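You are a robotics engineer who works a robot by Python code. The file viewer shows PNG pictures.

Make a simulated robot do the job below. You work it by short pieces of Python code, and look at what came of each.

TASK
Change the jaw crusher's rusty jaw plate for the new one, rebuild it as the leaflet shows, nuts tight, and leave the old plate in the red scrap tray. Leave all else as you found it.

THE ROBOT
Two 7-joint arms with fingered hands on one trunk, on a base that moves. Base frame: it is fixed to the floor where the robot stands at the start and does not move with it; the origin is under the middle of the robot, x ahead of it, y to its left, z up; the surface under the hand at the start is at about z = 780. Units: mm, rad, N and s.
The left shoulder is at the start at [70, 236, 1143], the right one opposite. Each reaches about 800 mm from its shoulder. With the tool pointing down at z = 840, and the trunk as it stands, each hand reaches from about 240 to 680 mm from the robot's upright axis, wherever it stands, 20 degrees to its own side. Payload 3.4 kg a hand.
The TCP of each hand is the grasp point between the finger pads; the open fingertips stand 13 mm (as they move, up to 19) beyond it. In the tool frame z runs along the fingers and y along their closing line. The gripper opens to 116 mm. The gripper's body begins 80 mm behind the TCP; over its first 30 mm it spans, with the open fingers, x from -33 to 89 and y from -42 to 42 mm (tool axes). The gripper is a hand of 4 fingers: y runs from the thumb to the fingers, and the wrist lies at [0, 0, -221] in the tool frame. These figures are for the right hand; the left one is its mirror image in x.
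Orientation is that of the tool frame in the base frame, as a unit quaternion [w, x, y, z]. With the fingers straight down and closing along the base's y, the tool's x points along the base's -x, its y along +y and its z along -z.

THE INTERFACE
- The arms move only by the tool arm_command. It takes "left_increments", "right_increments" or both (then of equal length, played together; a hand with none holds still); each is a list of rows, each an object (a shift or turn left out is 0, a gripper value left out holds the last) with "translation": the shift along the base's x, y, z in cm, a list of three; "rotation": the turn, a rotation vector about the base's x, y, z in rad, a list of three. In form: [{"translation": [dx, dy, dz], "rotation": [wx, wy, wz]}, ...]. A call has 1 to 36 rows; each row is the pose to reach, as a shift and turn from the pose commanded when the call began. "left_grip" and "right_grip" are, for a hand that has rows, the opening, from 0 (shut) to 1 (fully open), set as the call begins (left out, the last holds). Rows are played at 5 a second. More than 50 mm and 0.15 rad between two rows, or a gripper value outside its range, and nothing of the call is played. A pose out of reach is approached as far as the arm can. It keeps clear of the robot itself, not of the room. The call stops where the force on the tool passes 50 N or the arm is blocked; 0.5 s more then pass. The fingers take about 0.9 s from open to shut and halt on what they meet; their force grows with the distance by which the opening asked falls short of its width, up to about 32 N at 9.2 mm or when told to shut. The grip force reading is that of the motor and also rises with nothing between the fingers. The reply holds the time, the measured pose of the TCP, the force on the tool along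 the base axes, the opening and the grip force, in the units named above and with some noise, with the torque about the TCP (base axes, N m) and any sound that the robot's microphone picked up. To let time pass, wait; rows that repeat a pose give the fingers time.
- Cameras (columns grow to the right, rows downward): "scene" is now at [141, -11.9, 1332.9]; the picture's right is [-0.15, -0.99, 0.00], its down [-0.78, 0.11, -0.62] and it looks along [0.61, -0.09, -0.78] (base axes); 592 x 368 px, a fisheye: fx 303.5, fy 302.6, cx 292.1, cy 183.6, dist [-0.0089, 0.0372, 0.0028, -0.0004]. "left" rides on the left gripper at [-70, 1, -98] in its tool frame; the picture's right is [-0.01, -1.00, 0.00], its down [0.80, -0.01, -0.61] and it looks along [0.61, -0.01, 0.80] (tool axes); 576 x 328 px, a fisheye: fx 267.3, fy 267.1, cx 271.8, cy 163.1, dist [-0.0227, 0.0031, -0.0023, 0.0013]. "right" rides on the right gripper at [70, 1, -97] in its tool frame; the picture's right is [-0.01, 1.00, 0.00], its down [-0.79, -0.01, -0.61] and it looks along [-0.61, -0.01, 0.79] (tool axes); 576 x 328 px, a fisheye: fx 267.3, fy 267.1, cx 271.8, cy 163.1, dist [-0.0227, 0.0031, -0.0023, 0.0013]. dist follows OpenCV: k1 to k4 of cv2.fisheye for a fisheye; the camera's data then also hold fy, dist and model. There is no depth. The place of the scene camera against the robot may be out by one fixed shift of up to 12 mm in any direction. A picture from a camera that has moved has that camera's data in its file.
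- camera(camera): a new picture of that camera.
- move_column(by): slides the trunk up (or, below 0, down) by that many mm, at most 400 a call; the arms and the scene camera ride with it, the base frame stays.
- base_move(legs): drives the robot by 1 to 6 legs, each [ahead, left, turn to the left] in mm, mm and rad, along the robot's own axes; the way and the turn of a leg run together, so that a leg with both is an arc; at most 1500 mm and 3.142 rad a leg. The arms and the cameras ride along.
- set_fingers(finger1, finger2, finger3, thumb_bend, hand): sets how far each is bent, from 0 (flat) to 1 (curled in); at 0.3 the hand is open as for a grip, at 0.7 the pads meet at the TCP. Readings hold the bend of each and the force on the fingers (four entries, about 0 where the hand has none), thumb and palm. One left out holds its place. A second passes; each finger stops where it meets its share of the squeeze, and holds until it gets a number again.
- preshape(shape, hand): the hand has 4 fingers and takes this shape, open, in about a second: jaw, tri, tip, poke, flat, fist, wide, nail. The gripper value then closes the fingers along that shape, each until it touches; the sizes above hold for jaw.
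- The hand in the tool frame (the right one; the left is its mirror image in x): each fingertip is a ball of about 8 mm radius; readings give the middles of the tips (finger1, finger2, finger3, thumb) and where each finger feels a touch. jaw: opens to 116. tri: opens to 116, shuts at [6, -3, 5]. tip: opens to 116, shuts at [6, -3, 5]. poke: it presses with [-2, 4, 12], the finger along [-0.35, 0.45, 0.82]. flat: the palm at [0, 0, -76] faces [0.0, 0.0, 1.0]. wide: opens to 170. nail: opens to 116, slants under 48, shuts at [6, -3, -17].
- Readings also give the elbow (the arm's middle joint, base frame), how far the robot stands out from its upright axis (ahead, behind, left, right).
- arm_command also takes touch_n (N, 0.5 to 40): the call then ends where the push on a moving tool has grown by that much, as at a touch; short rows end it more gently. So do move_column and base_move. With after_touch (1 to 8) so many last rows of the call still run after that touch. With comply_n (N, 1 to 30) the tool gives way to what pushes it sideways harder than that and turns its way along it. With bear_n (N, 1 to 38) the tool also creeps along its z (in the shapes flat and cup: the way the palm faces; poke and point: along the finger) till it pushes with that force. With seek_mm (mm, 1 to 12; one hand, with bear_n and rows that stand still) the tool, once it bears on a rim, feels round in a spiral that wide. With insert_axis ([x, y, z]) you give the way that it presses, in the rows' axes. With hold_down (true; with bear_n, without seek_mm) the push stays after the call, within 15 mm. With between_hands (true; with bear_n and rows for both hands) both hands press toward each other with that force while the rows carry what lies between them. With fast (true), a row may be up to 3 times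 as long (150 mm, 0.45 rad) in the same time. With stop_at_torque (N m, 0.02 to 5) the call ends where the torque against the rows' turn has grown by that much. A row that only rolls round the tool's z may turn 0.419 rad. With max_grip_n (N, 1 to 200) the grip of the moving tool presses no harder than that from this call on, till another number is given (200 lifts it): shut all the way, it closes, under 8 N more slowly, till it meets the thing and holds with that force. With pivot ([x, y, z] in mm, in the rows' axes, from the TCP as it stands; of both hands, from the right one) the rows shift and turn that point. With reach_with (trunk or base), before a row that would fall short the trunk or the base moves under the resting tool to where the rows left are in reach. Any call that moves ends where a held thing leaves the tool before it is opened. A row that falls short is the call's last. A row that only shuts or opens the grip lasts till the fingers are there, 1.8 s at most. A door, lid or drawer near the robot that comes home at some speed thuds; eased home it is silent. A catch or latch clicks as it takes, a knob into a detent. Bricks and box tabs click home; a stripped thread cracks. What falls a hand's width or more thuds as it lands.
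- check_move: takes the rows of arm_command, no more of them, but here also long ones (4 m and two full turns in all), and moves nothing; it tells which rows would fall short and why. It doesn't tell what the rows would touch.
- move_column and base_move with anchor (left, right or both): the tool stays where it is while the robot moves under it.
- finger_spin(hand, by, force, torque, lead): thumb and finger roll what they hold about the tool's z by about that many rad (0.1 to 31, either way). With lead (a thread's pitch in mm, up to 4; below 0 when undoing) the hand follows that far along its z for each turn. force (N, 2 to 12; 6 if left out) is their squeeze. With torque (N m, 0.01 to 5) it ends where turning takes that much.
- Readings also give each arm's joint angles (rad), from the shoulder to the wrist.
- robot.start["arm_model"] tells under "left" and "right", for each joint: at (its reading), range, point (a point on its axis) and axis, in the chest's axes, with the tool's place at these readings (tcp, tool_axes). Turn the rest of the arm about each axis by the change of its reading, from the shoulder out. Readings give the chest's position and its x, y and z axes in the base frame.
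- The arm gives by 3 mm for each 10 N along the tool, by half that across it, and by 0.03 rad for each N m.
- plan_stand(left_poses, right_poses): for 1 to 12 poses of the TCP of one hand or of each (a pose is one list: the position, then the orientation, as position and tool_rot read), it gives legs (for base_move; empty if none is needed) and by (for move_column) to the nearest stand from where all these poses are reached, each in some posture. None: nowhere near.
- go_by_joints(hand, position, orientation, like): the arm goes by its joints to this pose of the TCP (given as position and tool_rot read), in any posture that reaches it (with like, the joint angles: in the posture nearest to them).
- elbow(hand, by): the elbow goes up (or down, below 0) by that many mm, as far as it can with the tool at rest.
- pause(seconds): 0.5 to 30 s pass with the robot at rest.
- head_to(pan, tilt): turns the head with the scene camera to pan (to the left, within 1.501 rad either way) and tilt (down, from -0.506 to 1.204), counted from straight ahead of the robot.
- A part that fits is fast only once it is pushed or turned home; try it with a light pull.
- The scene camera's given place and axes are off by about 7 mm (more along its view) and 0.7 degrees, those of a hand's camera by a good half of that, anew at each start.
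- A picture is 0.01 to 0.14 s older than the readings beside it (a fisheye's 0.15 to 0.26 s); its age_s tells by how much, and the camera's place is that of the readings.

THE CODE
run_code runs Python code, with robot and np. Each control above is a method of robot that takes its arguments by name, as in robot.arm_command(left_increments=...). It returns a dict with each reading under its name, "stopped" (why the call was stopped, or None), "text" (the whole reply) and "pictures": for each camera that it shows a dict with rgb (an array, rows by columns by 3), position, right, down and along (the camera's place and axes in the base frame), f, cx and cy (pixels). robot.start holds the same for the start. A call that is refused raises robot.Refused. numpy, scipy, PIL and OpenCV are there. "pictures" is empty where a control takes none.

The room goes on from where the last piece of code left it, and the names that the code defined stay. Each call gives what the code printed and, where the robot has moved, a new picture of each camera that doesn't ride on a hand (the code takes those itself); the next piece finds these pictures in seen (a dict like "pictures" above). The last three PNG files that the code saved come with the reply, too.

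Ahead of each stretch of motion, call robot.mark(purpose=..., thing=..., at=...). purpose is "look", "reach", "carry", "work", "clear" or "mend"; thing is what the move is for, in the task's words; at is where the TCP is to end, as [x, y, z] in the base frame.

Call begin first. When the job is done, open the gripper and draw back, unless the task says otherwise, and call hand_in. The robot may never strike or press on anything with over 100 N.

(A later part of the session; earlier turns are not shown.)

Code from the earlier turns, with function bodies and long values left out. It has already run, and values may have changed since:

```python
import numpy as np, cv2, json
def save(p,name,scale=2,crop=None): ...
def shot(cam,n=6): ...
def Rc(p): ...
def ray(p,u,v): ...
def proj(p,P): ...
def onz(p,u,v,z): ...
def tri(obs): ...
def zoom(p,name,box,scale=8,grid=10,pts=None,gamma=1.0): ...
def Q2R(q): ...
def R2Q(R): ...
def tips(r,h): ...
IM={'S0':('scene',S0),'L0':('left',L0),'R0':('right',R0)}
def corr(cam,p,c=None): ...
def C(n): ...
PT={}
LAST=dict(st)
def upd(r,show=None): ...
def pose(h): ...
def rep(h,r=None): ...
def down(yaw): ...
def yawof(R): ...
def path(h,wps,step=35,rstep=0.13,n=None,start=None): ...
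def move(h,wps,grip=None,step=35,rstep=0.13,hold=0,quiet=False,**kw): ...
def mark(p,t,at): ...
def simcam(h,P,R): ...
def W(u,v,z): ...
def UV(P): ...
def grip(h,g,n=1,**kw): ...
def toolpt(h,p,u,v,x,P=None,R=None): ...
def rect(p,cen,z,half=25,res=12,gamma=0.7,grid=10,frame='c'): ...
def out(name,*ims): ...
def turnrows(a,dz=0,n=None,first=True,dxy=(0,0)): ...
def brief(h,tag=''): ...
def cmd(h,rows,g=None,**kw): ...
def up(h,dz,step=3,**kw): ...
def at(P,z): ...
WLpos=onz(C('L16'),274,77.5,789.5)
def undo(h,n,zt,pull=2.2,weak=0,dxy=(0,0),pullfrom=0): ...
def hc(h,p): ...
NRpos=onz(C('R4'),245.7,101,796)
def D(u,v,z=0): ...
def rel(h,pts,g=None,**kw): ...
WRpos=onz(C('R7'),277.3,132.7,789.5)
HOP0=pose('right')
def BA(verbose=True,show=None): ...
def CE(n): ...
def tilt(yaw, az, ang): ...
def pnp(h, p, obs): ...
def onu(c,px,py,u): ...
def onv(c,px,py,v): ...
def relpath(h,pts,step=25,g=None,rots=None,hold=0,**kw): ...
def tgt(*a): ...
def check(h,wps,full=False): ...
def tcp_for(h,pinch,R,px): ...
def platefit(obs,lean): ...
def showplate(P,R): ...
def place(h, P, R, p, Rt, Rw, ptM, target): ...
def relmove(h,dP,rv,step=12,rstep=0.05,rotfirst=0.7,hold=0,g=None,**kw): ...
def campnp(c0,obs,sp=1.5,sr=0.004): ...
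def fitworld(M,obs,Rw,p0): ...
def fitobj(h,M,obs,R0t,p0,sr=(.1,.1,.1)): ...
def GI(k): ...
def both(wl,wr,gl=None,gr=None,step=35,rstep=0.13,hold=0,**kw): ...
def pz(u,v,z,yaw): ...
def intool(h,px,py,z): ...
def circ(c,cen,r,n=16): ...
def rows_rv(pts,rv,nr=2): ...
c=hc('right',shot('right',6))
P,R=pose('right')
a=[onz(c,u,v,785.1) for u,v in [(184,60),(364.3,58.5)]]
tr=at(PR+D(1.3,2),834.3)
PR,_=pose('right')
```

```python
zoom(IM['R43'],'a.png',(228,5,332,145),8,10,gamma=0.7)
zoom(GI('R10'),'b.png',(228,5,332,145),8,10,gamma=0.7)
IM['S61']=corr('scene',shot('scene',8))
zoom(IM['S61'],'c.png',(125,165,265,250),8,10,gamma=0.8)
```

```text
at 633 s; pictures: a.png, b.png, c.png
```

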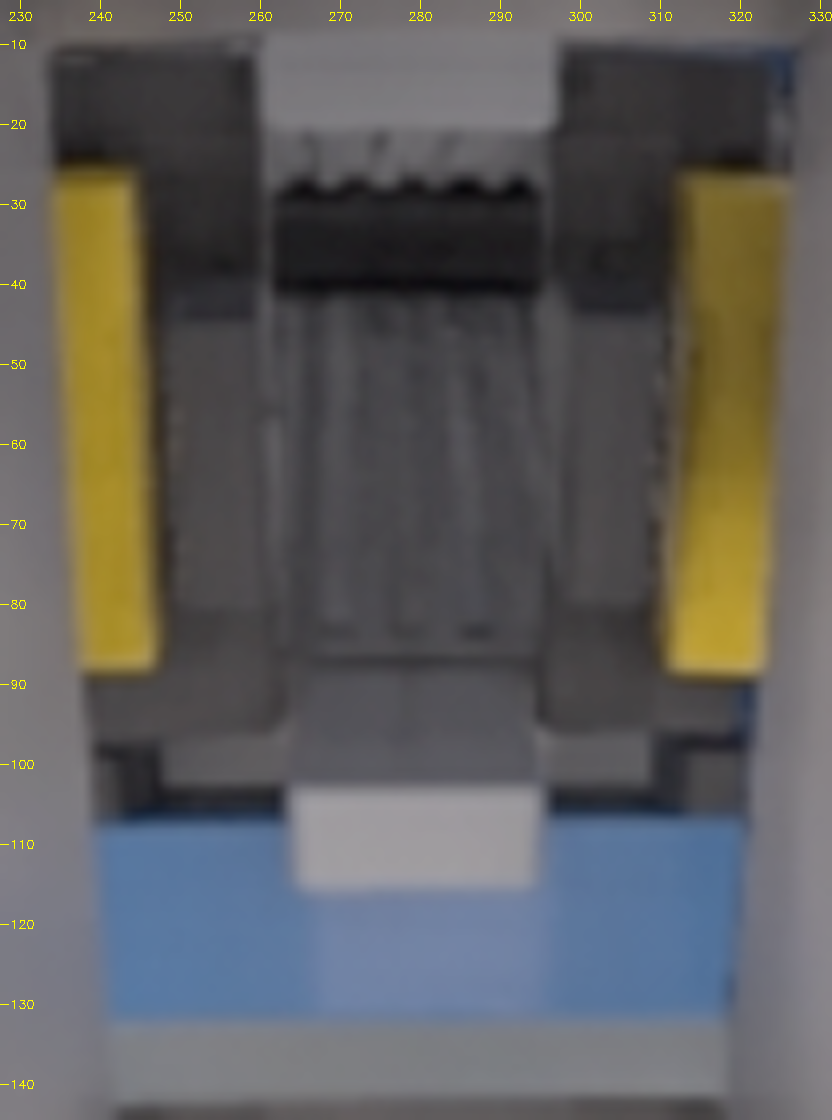

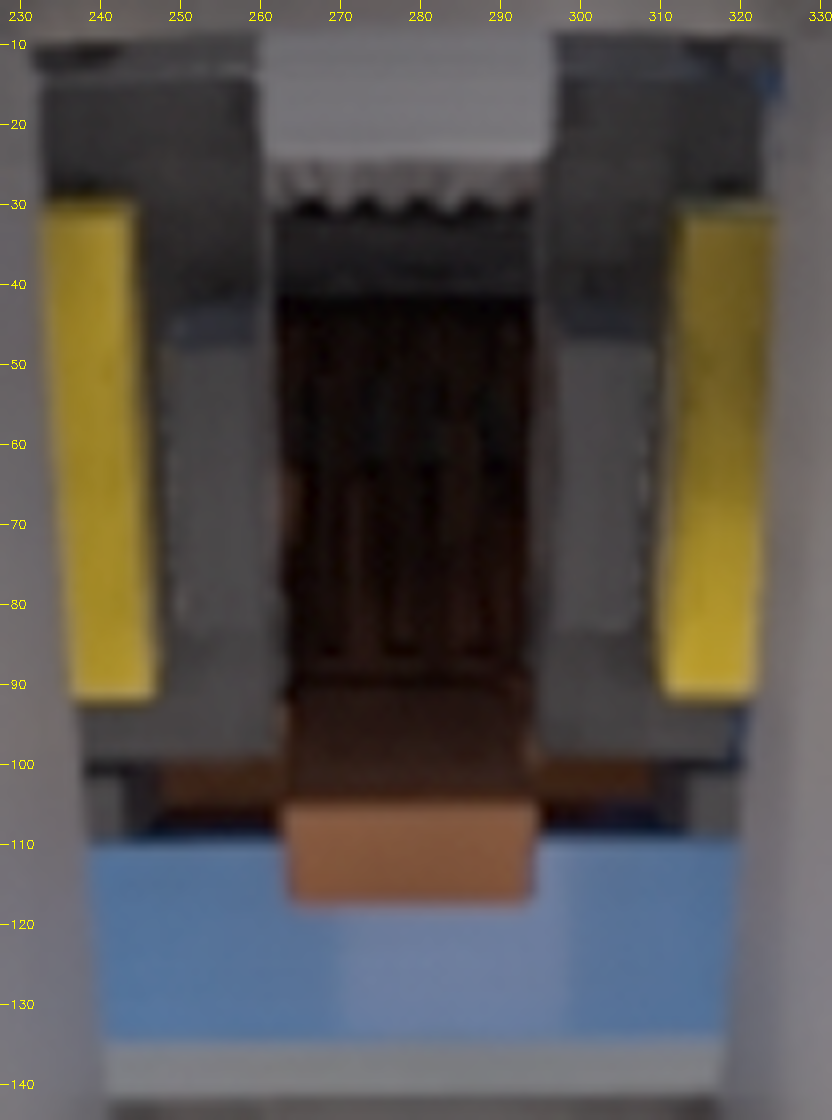

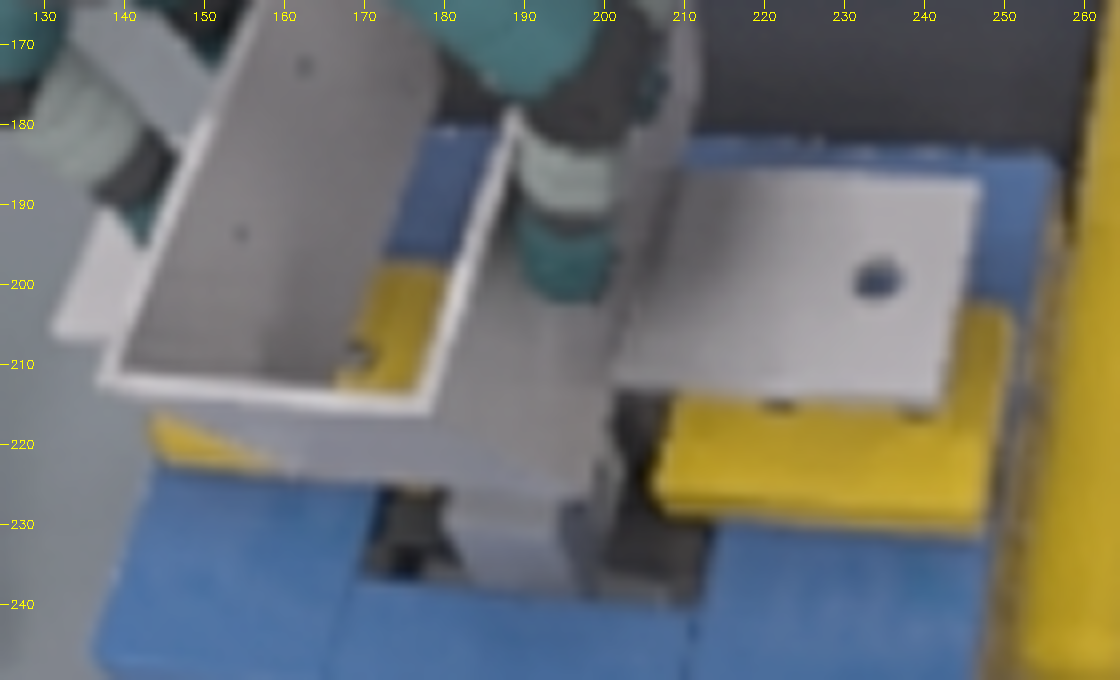

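```python
PT.update({'kLF':W(24,26.1,929.3),'kLN':W(-24,26.1,929.3),'kRF':W(24,-24.9,929.3),'kRN':W(-24,-24.9,929.3),'edN':W(-68.7,0,919.3),'chN':W(-44.6,0,919.3),'kLFo':W(24,90,929.3),'kRFo':W(24,-88.8,929.3)})
zoom(IM['R43'],'a.png',(150,25,200,60),14,5,gamma=0.7);zoom(IM['R43'],'b.png',(365,25,415,60),14,5,gamma=0.7)
for nm,obs,hs in [('old',[('kLF',244.3,30.5),('kLN',246.8,91.5),('kRF',312.7,31.3),('kRN',310.5,91.5),('edN',279,134.5),('chN',279,109.3),('gNR',296.5,24.2),('gNL',260,24.7),('kLFo',161,40.5),('kRFo',393.7,39)],[(160.2,89.5),(396.2,86.7)]),
               ('now',[('kLF',244.5,27),('kLN',247,88.2),('kRF',312.8,27.5),('kRN',310.8,88.6),('edN',279,132),('chN',279,106.8),('gNR',297,20.6),('gNL',260,21),('kLFo',160.7,37.3),('kRFo',394,36)],[(161.5,89.7),(396.4,87.7)])]:
    Pt,Rt_=pnp('right',None,obs);print(nm,UV(Pt).round(1),yawof(Rt_))
    print([UV(Pt+Rt_@intool('right',u,v,48.9)).round(1) for u,v in hs])
```

```text
res [-1.5  1.4 -0.9  0.   1.   0.4  0.4 -0.4 -0.2 -1.5 -0.1 -0.4  0.   0.4
  1.1 -0.1 -0.6 -0.4  0.3  0.2] d [1.4 1.4 1.3] [ 0.1 -0.5 -0.4]
old [ -11.4    2.6 1025.7] 168.8505961477758
[array([  0. ,  75.2, 976.7]), array([  1. , -72.6, 976.9])]
res [-1.6  1.4 -1.1  0.2  1.2  0.8  0.4 -0.5 -0.1 -1.5  0.  -0.7 -0.2  0.4
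  1.3 -0.  -0.6 -0.4  0.5  0.2] d [-1.1  2.1  1.4] [ 0.1 -0.5 -0.3]
now [ -14.     2.8 1025.8] 168.8820468707463
[array([ -2.8,  74.4, 976.8]), array([ -2.2, -72.7, 977.1])]
at 633 s; pictures: a.png, b.png
```

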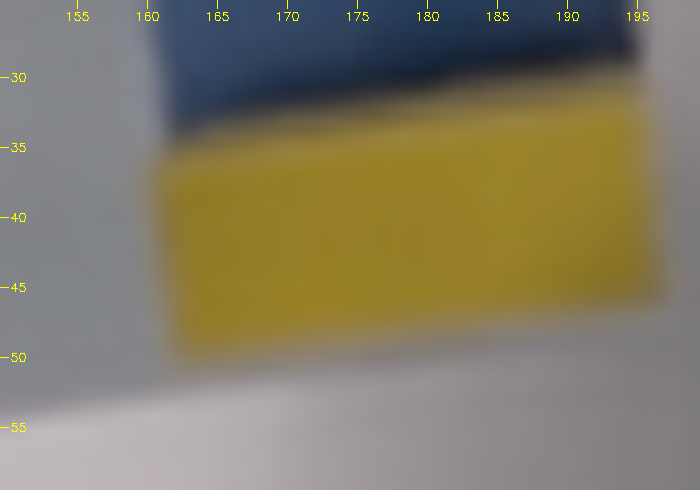

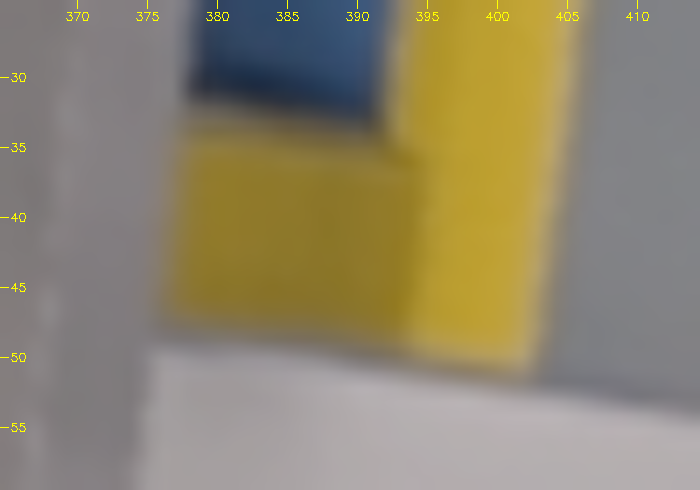

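```python
d=D(2.9,0)
pts=[d*0.7+[0,0,-1.5],d+[0,0,-4],d+[0,0,-6.5],d+[0,0,-9],d+[0,0,-11.5]]+[d+[0,0,-z] for z in (15,19,23,27,31,34,37,39.5,41.5,43)]
r=rel('right',pts,touch_n=6);print(UV(pose('right')[0]))
IM['R44']=hc('right',shot('right',6))
zoom(IM['R44'],'a.png',(110,10,450,260),3,10,gamma=0.7)
```

```text
t 637.0 stopped in row 15 (right hand): the force on the tool changed by as much as was asked; the commanded pose now lies on the row's line, as far along as the tool got [406.  132.7 985.2] yaw 169.2 F [-1.7, 0.1, -0.7] T [-0.03, 0.01, -0.04] gap 50.8 [21.9, 20.8, 20.0, 0.1, 21.9, 0.0]
[-10.5   1.4 985.2]
at 637 s; pictures: scene, a.png
```

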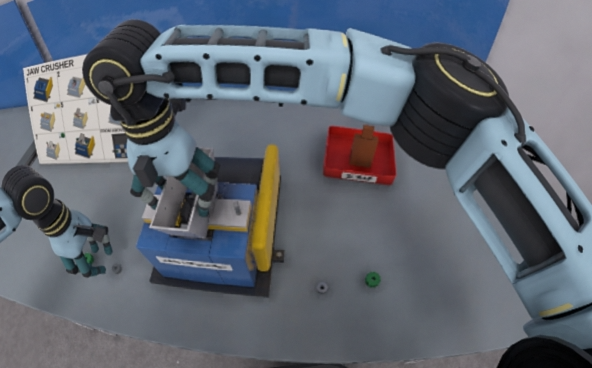

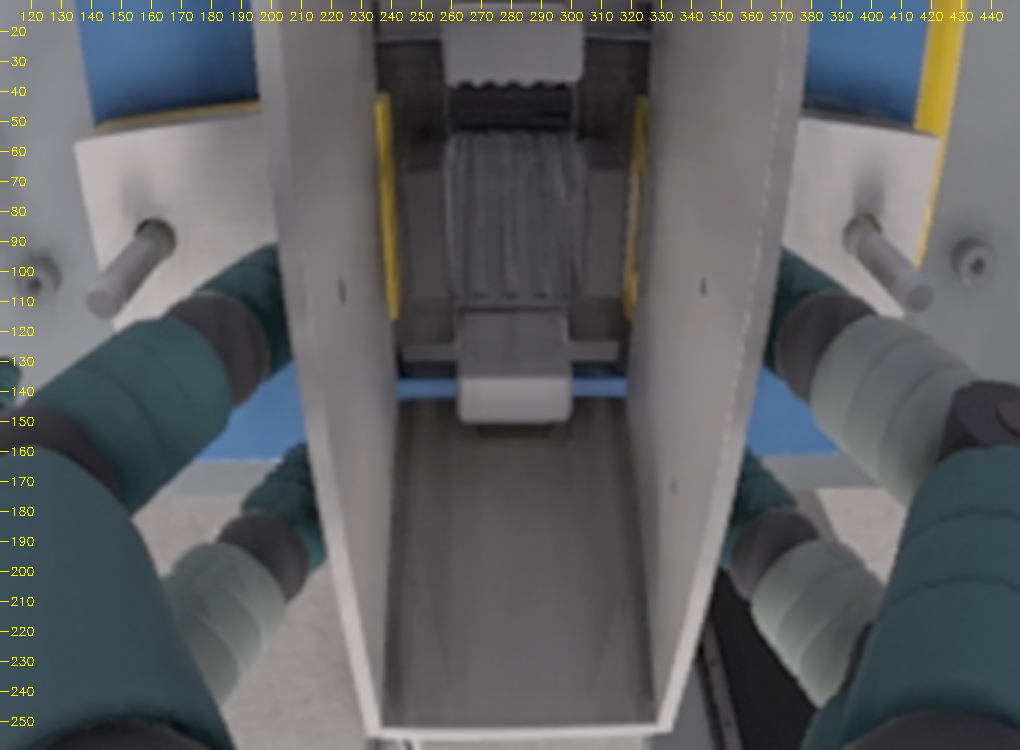

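```python
PL,RL=pose('left');w=onz(IM['L63'],274.3,79.7,789.5);print(UV(w),RL.T@(w-PL), LAST['left_fingertips'])
mark('clear','hopper',W(-10,0,1035))
r=rel('right',[[0,0,-0.5]],g=0.66)
r=rel('right',[[0,0,10],[0,0,28],D(0,-3,48)])
mark('reach','washers',at(WRpos+D(0,-19),793))
tl=at(w+D(0,19),800)
r=both([(at(tl,815),down(-101)),(tl,None)],[(W(-25,-90,1040),down(145)),(W(-52,-205,960),down(98)),(at(WRpos+D(0,-19),835),down(79))],gr=0.215,step=32,hold=1)
IM['R45']=hc('right',shot('right',6));IM['L64']=hc('left',shot('left',6))
zoom(IM['R45'],'a.png',(200,60,360,220),5,10,gamma=0.7)
zoom(IM['L64'],'b.png',(200,50,360,210),5,10,gamma=0.7)
```

```text
[-69.9 204.8 789.5] [-23.2   1.5  44.4] [[-18.9, 20.2, 3.5], [18.8, 20.3, 4.9], [18.9, -19.9, 3.1], [-19.3, -21.4, 4.4]]
 t 639.1 None [405.7 130.5 983.9] yaw 169.2 F [0.0, 0.2, 0.4] T [-0.01, 0.0, -0.01] gap 76.8 [0.1, 0.1, 0.0, 0.0, 0.0, 0.0]
 t 640.2 None [ 405.6  126.9 1032. ] yaw 169.1 F [-0.3, 0.7, 0.2] T [-0.03, -0.01, 0.0] gap 76.8 [0.1, 0.1, 0.0, 0.0, 0.0, 0.0]
L t 644.2 None [391.  360.1 800.4] yaw -101.2 F [-0.1, -0.1, -0.4] T [0.03, 0.0, 0.01] gap 26.0 [0.1, 0.1, 0.0, 0.1, 0.0, 0.1]
R t 644.2 None [311.8 -88.3 834. ] yaw 79.4 F [-0.7, 0.1, 1.4] T [-0.01, 0.02, 0.02] gap 24.4 [0.1, 0.0, 0.0, 0.0, 0.1, 0.1]
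at 644 s; pictures: scene, a.png, b.png
```

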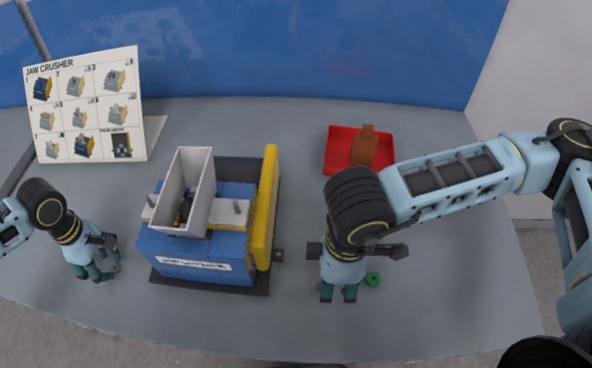

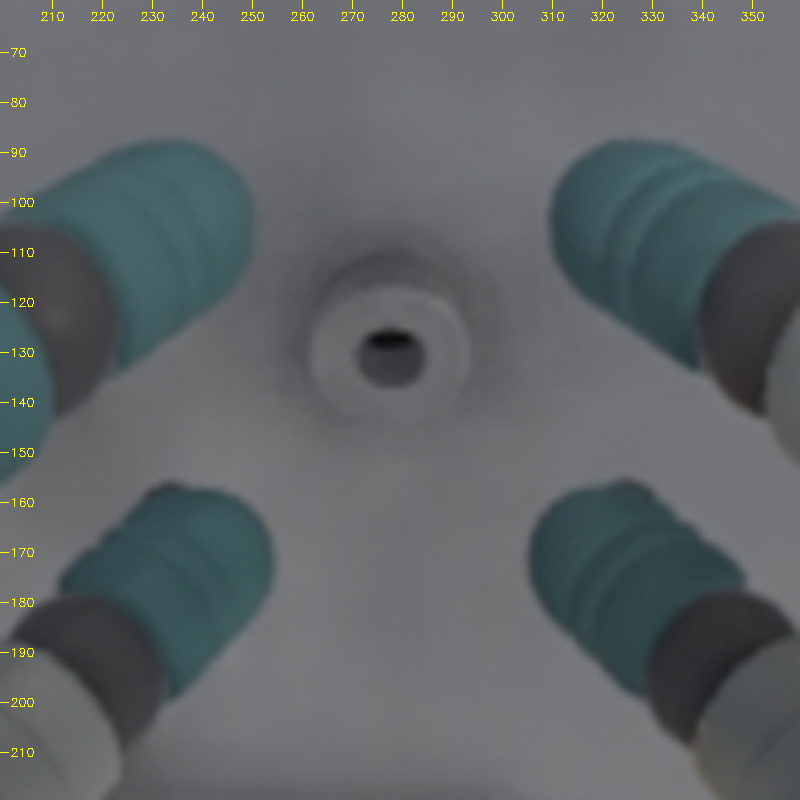

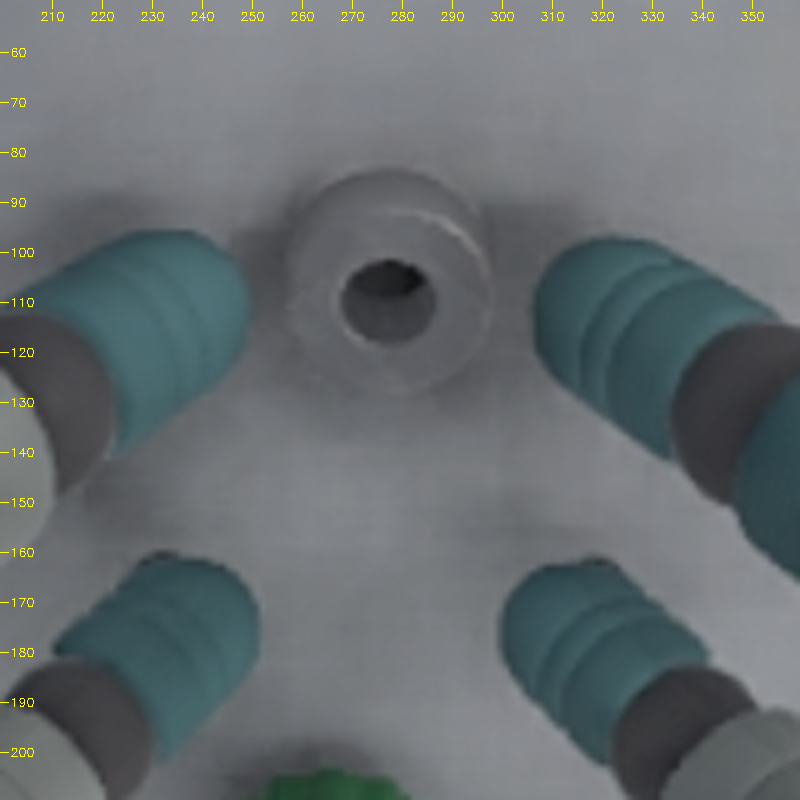

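```python
a=intool('left',277.3,110,10.9);b=intool('right',277.8,131,44.5);print(a,b,LAST['left_fingertips'],LAST['right_fingertips'])
PL,RL=pose('left');PR,RR=pose('right')
dl=RL@np.array([a[0]+19,a[1]+0.4,0]);dr=RR@np.array([b[0]+19,b[1],0]);dl[2]=0;dr[2]=0;print(dl,dr)
r=rel('right',[dr*0.6+[0,0,-10],dr+[0,0,-21],dr+[0,0,-30],dr+[0,0,-35]])
r=rel('right',[[0,0,-z] for z in (2,4,6,8)],touch_n=2.5)
r=rel('left',[dl+[0,0,-z] for z in (2,4,6,8,9.5)],touch_n=2.5)
r=upd(robot.arm_command(left_increments=[{'translation':[0,0,0]}],right_increments=[{'translation':[0,0,0]}],left_grip=0.08,right_grip=0.08,max_grip_n=8));brief('left');brief('right')
IM['R46']=hc('right',shot('right',6));IM['L65']=hc('left',shot('left',6))
zoom(IM['R46'],'a.png',(200,60,360,220),5,10,gamma=0.7)
zoom(IM['L65'],'b.png',(200,50,360,210),5,10,gamma=0.7)
print(r.get('left_touch'),r.get('right_touch'))
```

```text
[-19.   -0.3  10.9] [-19.    0.3  44.5] [[-18.9, 20.2, 3.5], [18.8, 20.3, 4.9], [18.9, -19.9, 3.1], [-19.3, -21.4, 4.4]] [[19.1, 20.1, 4.6], [-18.6, 20.1, 4.7], [-19.6, -20.3, 5.4], [19.4, -19.7, 4.9]]
[0.1 0.  0. ] [-0.3  0.   0. ]
 t 645.4 None [310.8 -89.5 799.7] yaw 79.4 F [-0.5, -1.0, -0.2] T [-0.01, -0.01, -0.01] gap 24.4 [0.0, 0.0, 0.1, 0.0, 0.1, 0.0]
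 t 646.8 stopped in row 4 (right hand): the force on the tool changed by as much as was asked; the commanded pose now lies on the row's line, as far along as the tool got [310.9 -87.9 794.1] yaw 79.4 F [-0.3, 0.4, 1.8] T [0.04, -0.05, 0.02] gap 24.4 [0.0, 0.0, 1.1, 0.0, 0.1, 0.0]
 t 648.6 stopped in row 5 (left hand): the force on the tool changed by as much as was asked; the commanded pose now lies on the row's line, as far along as the tool got [391.7 360.7 793.1] yaw -101.2 F [0.8, -0.4, -0.3] T [-0.03, 0.0, -0.04] gap 25.9 [0.0, 0.1, 0.0, 0.0, 0.0, 0.0]
 t 653.8 None [391.8 360.8 793.1] yaw -101.2 F [0.3, -0.4, -0.5] T [-0.01, -0.02, 0.03] gap 15.3 [3.1, 0.1, 0.0, 0.0, 3.0, 0.1]
 t 653.8 None [310.8 -88.  793.7] yaw 79.4 F [-0.2, -0.6, -0.2] T [0.01, 0.01, 0.0] gap 14.8 [0.0, 6.7, 6.7, 0.1, 0.0, 0.1]
[[-15.9, 10.2, 3.4], None, None, [-15.2, -9.2, 3.4]] [None, [-17.7, 9.3, 4.0], [-19.7, -10.0, 4.4], None]
at 654 s; pictures: scene, a.png, b.png
```

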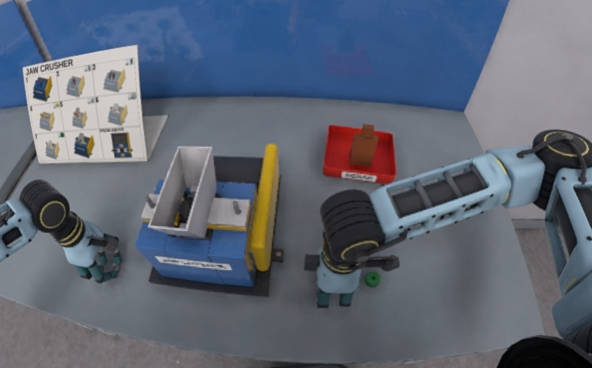

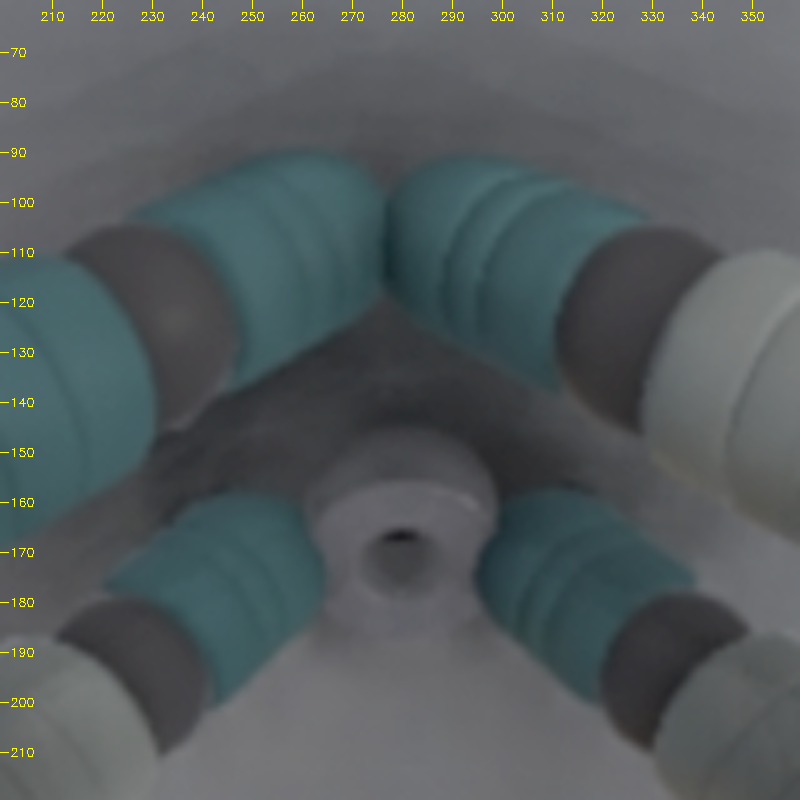

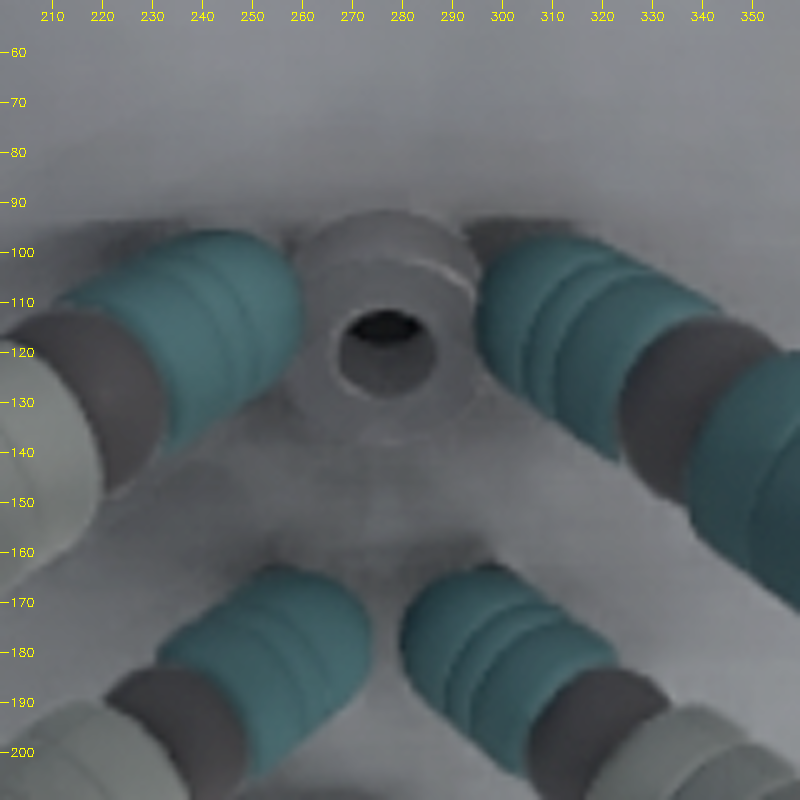

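```python
PL,_=pose('left');PR,_=pose('right')
mark('carry','washers',W(0.4,-92.5,949))
r=both([(at(PL,801),None),(at(PL,817),None)],[(at(PR,801),None),(at(PR,817),None)],step=8)
print(r.get('left_touch'),r.get('right_touch'))
if min(r['left_finger forces'][0],r['right_finger forces'][1])>1:
    wl=[(W(-58,215,900),None),(W(-25,150,985),down(-101)),(W(0,92,980),None)];wr=[(W(-52,-220,900),None),(W(-22,-155,985),down(79)),(W(0.4,-92.5,980),None)]
    n=12
    print(robot.check_move(left_increments=path('left',wl,n=n),right_increments=path('right',wr,n=n))['text'].split('\n')[0])
    r=both(wl,wr,step=26,hold=2)
IM['R47']=hc('right',shot('right',8));IM['L66']=hc('left',shot('left',8))
zoom(IM['R47'],'a.png',(180,40,380,260),5,10,gamma=0.7,pts=circ(IM['R47'],W(0.4,-73.5,962.5),4,8))
zoom(IM['L66'],'b.png',(180,10,380,210),5,10,gamma=0.7,pts=circ(IM['L66'],W(0,74.4,962.5),4,8))
```

```text
L t 655.0 None [390.8 361.1 816.3] yaw -101.2 F [0.9, -0.1, -1.1] T [-0.01, 0.02, -0.04] gap 15.3 [2.9, 0.0, 0.1, 0.0, 2.9, 0.1]
R t 655.0 None [311.7 -87.4 816.4] yaw 79.4 F [-0.1, 0.8, 0.0] T [0.05, 0.01, -0.01] gap 14.8 [0.1, 6.7, 6.7, 0.0, 0.1, 0.1]
[[-15.1, 10.5, 3.9], None, None, [-16.5, -8.9, 3.9]] [None, [-18.1, 9.0, 4.4], [-19.9, -10.2, 3.5], None]
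every row is in reach
L t 657.9 None [433.5 219.6 980.9] yaw -101.1 F [1.1, -0.6, 0.1] T [-0.01, 0.0, 0.01] gap 12.5 [3.3, 0.0, 0.1, 0.0, 3.3, 0.0]
R t 657.9 None [398.9  38.1 981.7] yaw 79.0 F [-0.3, -0.1, -0.2] T [-0.01, -0.03, 0.0] gap 14.8 [0.1, 6.4, 6.4, 0.1, 0.1, 0.0]
at 658 s; pictures: scene, a.png, b.png
```

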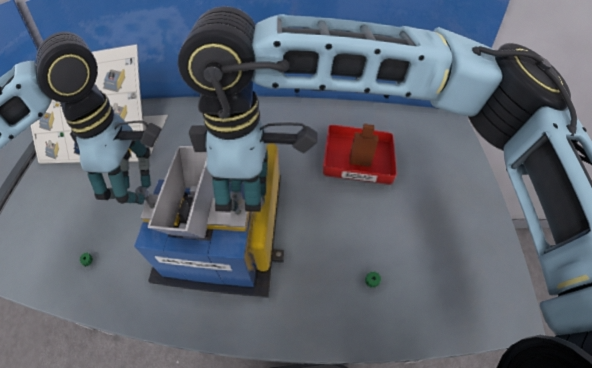

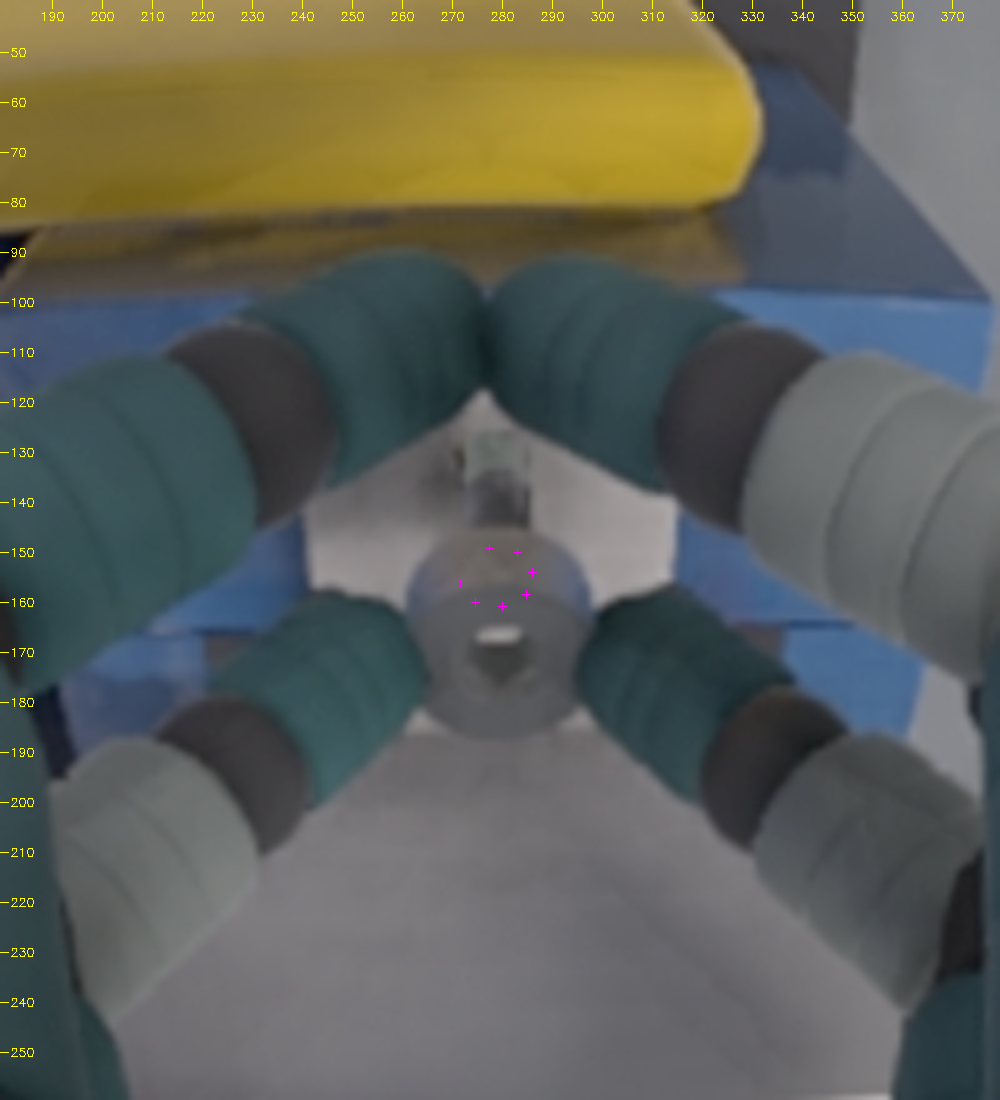

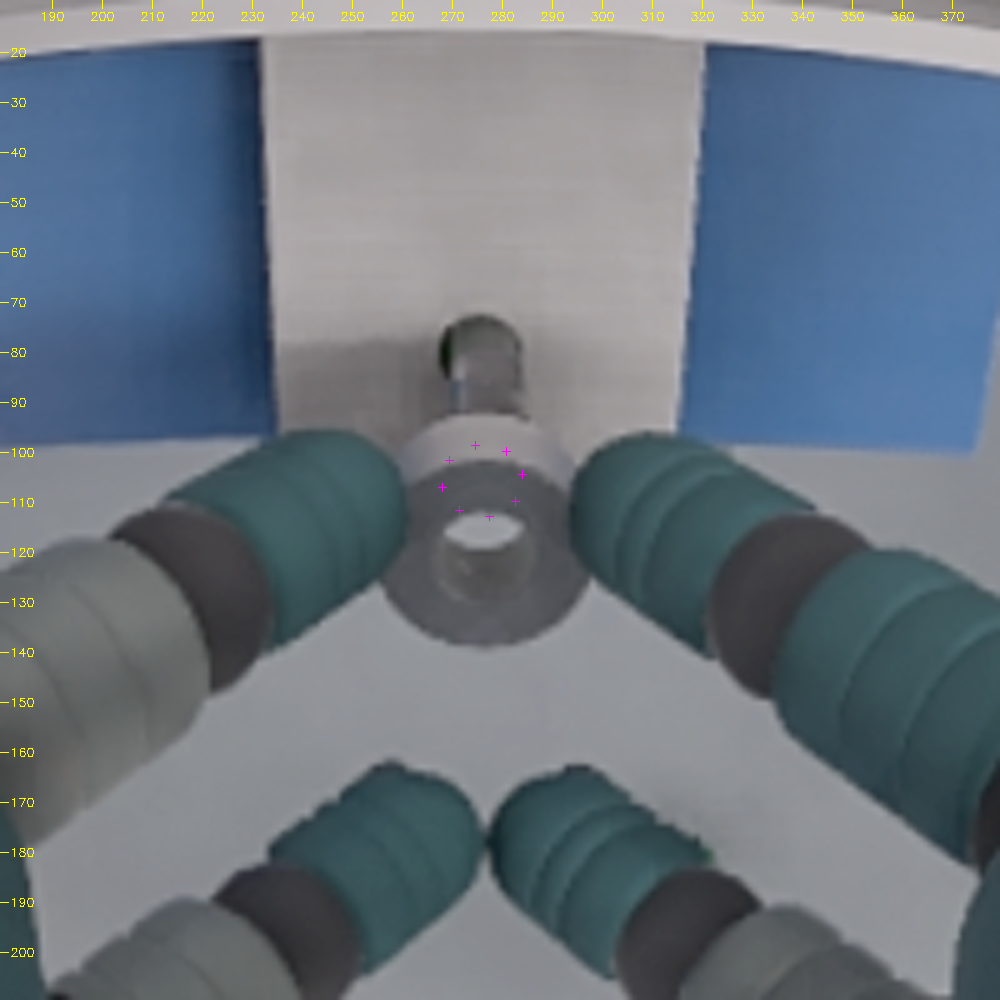

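```python
zoom(IM['R47'],'a.png',(255,115,305,195),12,5,gamma=0.7)
zoom(IM['L66'],'b.png',(250,65,302,145),12,5,gamma=0.7)
for z in (44.4,45.4,46.4):
    print('L',z,intool('left',277.1,72.7,z)+[4,0,0],intool('left',277.3,88,z-8)[1],'flange w',np.linalg.norm(intool('left',233.7,80,z)-intool('left',316.5,80,z)).round(1),'blue edge',intool('left',225,96.8,z+16.2)[0].round(1),'corner',intool('left',374.5,100.3,z+16.2))
for z in (45.2,46.2,47.2):
    print('R',z,intool('right',279,125.3,z)-[4,0,0],intool('right',279.3,142,z-15)[1],'flange w',np.linalg.norm(intool('right',241.3,150,z)-intool('right',314.7,150,z)).round(1),'corner',intool('right',378,99.5,z+16.2))
print('washer L',[intool('left',276.4,120.7,z) for z in (3.6,4.6)],'w',np.linalg.norm(intool('left',255,120,3.6)-intool('left',297.8,120,3.6)))
print('washer R',[intool('right',279.7,172,z) for z in (4.2,5.2)])
```

```text
L 44.4 [-22.4  -0.7  44.4] -0.7694688367403746 flange w 47.6 blue edge -4.3 corner [ -5.  -68.9  60.6]
L 45.4 [-22.   -0.7  45.4] -0.7980963981719471 flange w 47.9 blue edge -3.9 corner [ -4.6 -69.4  61.6]
L 46.4 [-21.7  -0.7  46.4] -0.8267239596035196 flange w 48.3 blue edge -3.5 corner [ -4.2 -69.8  62.6]
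R 45.2 [-19.3   1.   45.2] 0.8534687531202323 flange w 48.6 corner [-2.9 69.6 61.4]
R 46.2 [-19.8   1.1  46.2] 0.8834131119763455 flange w 48.9 corner [-3.3 70.  62.4]
R 47.2 [-20.4   1.1  47.2] 0.9133574708324588 flange w 49.3 corner [-3.7 70.5 63.4]
washer L [array([-17.2,   0.2,   3.6]), array([-16.7,   0.2,   4.6])] w 19.047742979677817
washer R [array([-18.8,   0.4,   4.2]), array([-19.6,   0.5,   5.2])]
at 658 s; pictures: a.png, b.png
```

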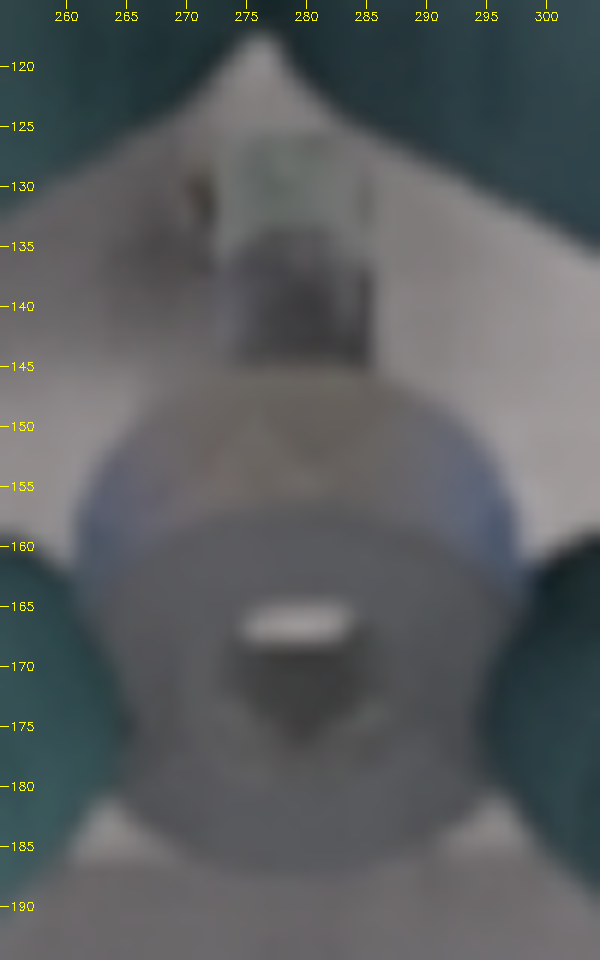

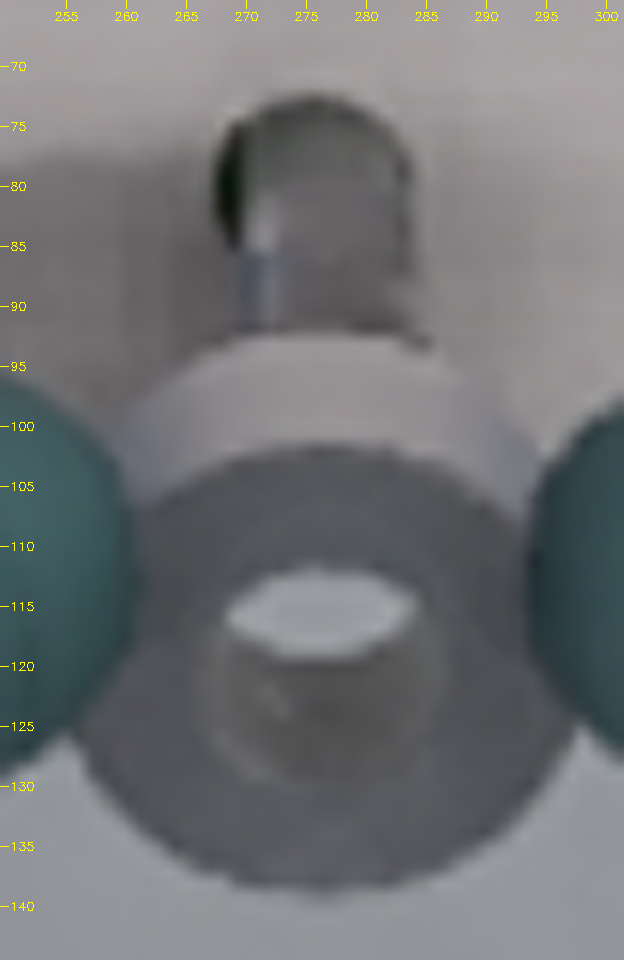

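```python
print(intool('left',276.3,92,13.1),intool('left',276.3,101.5,3.6),intool('left',276.3,139,3.6),intool('right',279.5,144.7,13.7),intool('right',279.5,156.8,4.2),intool('right',279.5,187.3,4.2))
PL,RL=pose('left');PR,RR=pose('right')
dl=RL@np.array([-4.6,-0.9,0]);dr=RR@np.array([-0.7,0.45,0]);dl[2]=0;dr[2]=0
zs=[0.5,1.5,3,4.5,6,7.5,9,12,16,20,24,27,29,31,33,34.5]
def rw(d,zs,f0=0.6): return [{'translation':((d*(f0 if i==0 else 1)+[0,0,-z])/10).tolist()} for i,z in enumerate(zs)]
r=upd(robot.arm_command(left_increments=rw(dl,zs),right_increments=rw(dr,zs),touch_n=2.5));brief('left');brief('right')
IM['R48']=hc('right',shot('right',8));IM['L67']=hc('left',shot('left',8))
zoom(IM['R48'],'a.png',(230,90,330,230),7,10,gamma=0.7)
zoom(IM['L67'],'b.png',(230,50,330,190),7,10,gamma=0.7)
```

```text
[-27.2   0.3  13.1] [-26.6   0.5   3.6] [-7.5  0.   3.6] [-8.7  0.5 13.7] [-9.3  0.2  4.2] [-29.2   0.4   4.2]
 t 661.8 stopped in row 16 (left hand): the force on the tool changed by as much as was asked; the commanded pose now lies on the row's line, as far along as the tool got [432.4 216.7 949.3] yaw -101.1 F [-1.4, -0.2, 0.2] T [0.01, 0.0, -0.01] gap 12.2 [4.4, 0.0, 0.1, 0.0, 4.4, 0.0]
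 t 661.8 stopped in row 16 (left hand): the force on the tool changed by as much as was asked; the commanded pose now lies on the row's line, as far along as the tool got [397.9  39.1 949. ] yaw 79.0 F [1.9, 0.6, -0.1] T [0.01, 0.01, 0.04] gap 14.8 [0.0, 6.1, 6.7, 0.0, 0.0, 0.0]
at 662 s; pictures: scene, a.png, b.png
```

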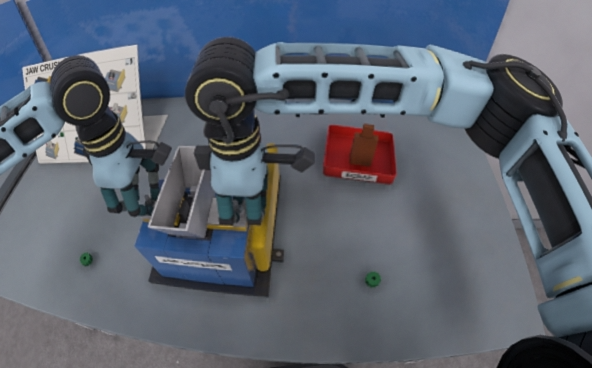

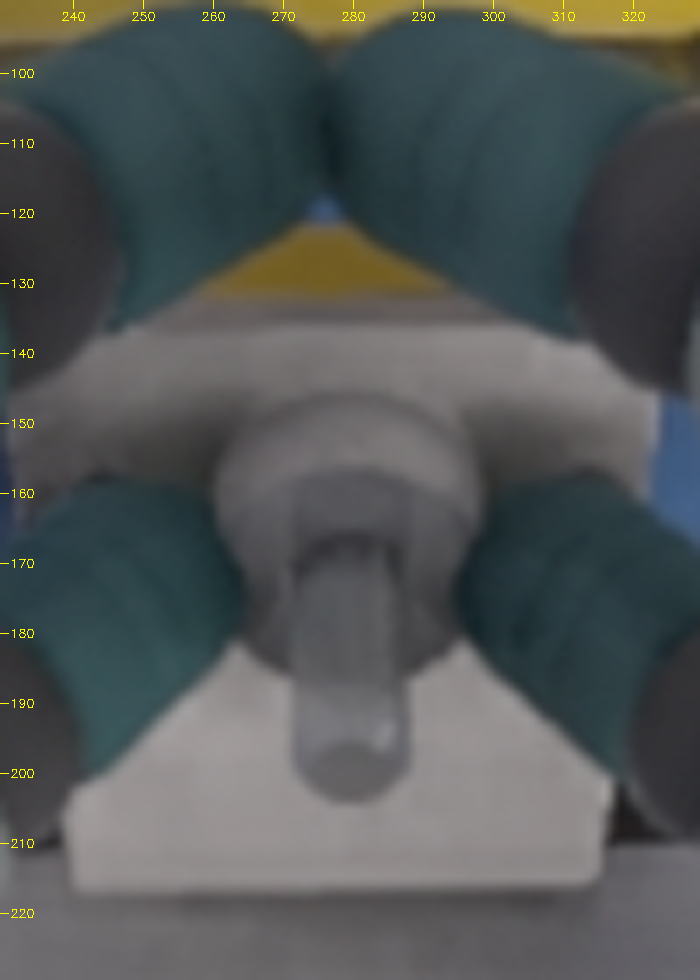

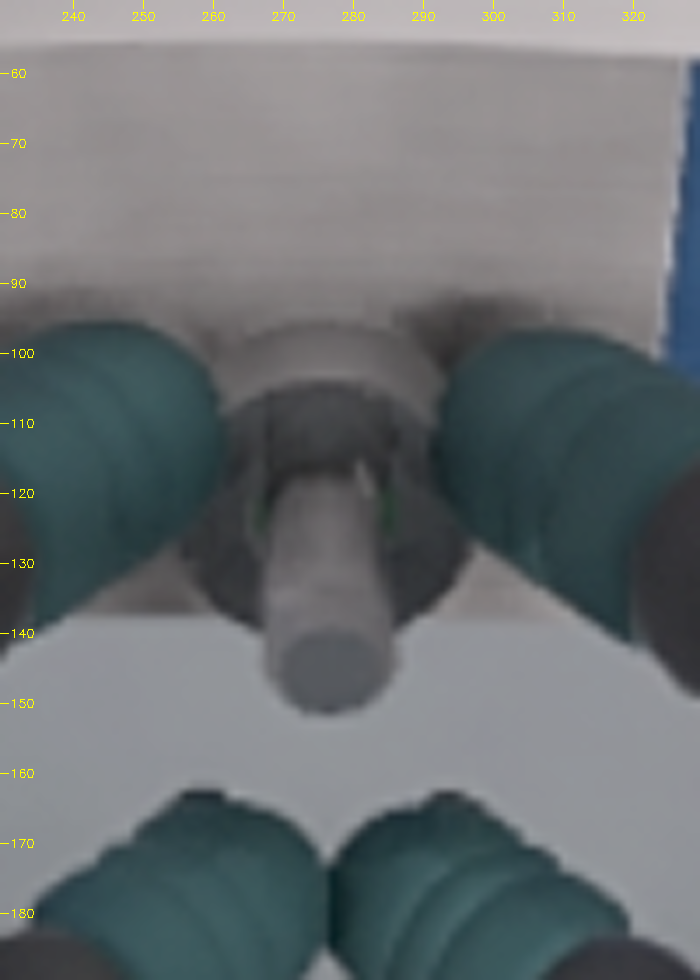

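```python
mark('clear','washers',W(0,-95,985))
def two(pl,pr,gl=None,gr=None,**kw):
    a={'left_increments':[{'translation':(np.array(p)/10).tolist()} for p in pl],'right_increments':[{'translation':(np.array(p)/10).tolist()} for p in pr]}
    if gl is not None:a['left_grip']=gl
    if gr is not None:a['right_grip']=gr
    r=upd(robot.arm_command(**a,**kw));brief('left','L');brief('right','R');return r
r=two([[0,0,0.5]],[[0,0,0.5]],0.215,0.215,max_grip_n=12)
r=two([[0,0,6],[0,0,18],D(0,3,33)],[[0,0,6],[0,0,18],D(0,-3,33)])
NL=np.array([409,427,796.])
mark('reach','green nuts',at(NRpos,794))
r=both([(W(-25,170,975),None),(W(-58,275,885),None),(at(NL,830),down(-101))],[(W(-18,-175,975),None),(W(-40,-290,885),None),(at(NRpos,830),down(79))],step=30,hold=1)
IM['R49']=hc('right',shot('right',8));IM['L68']=hc('left',shot('left',8));IM['S62']=corr('scene',shot('scene',6))
zoom(IM['R49'],'a.png',(220,50,340,200),6,10,gamma=0.7)
zoom(IM['L68'],'b.png',(220,50,340,200),6,10,gamma=0.7)
zoom(IM['S62'],'c.png',(120,135,290,300),6,10,gamma=0.8)
```

```text
L t 662.9 None [432.4 216.7 949.4] yaw -101.1 F [-0.4, 0.4, 0.2] T [-0.01, -0.01, -0.02] gap 25.2 [0.0, 0.0, 0.0, 0.0, 0.1, 0.1]
R t 662.9 None [398.   38.7 949.1] yaw 79.0 F [-0.2, 0.0, -0.4] T [0.0, -0.02, 0.02] gap 25.1 [0.1, 0.1, 0.0, 0.0, 0.0, 0.1]
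L t 664.1 None [432.9 219.  980.9] yaw -101.1 F [-0.5, -0.1, -0.3] T [0.0, 0.0, -0.01] gap 25.6 [0.0, 0.0, 0.0, 0.1, 0.1, 0.0]
R t 664.1 None [398.   35.7 982.7] yaw 79.0 F [1.6, -0.2, 0.2] T [0.0, 0.0, 0.01] gap 25.1 [0.0, 0.0, 0.0, 0.1, 0.1, 0.0]
L t 666.7 None [410.7 423.  830.8] yaw -101.1 F [0.3, 0.9, 0.5] T [0.0, -0.01, 0.01] gap 25.5 [0.0, 0.0, 0.1, 0.0, 0.1, 0.1]
R t 666.7 None [ 313.  -167.6  828.8] yaw 79.0 F [0.3, 0.9, -0.4] T [0.03, -0.01, -0.03] gap 25.1 [0.0, 0.1, 0.1, 0.0, 0.0, 0.1]
at 667 s; pictures: scene, a.png, b.png, c.png
```

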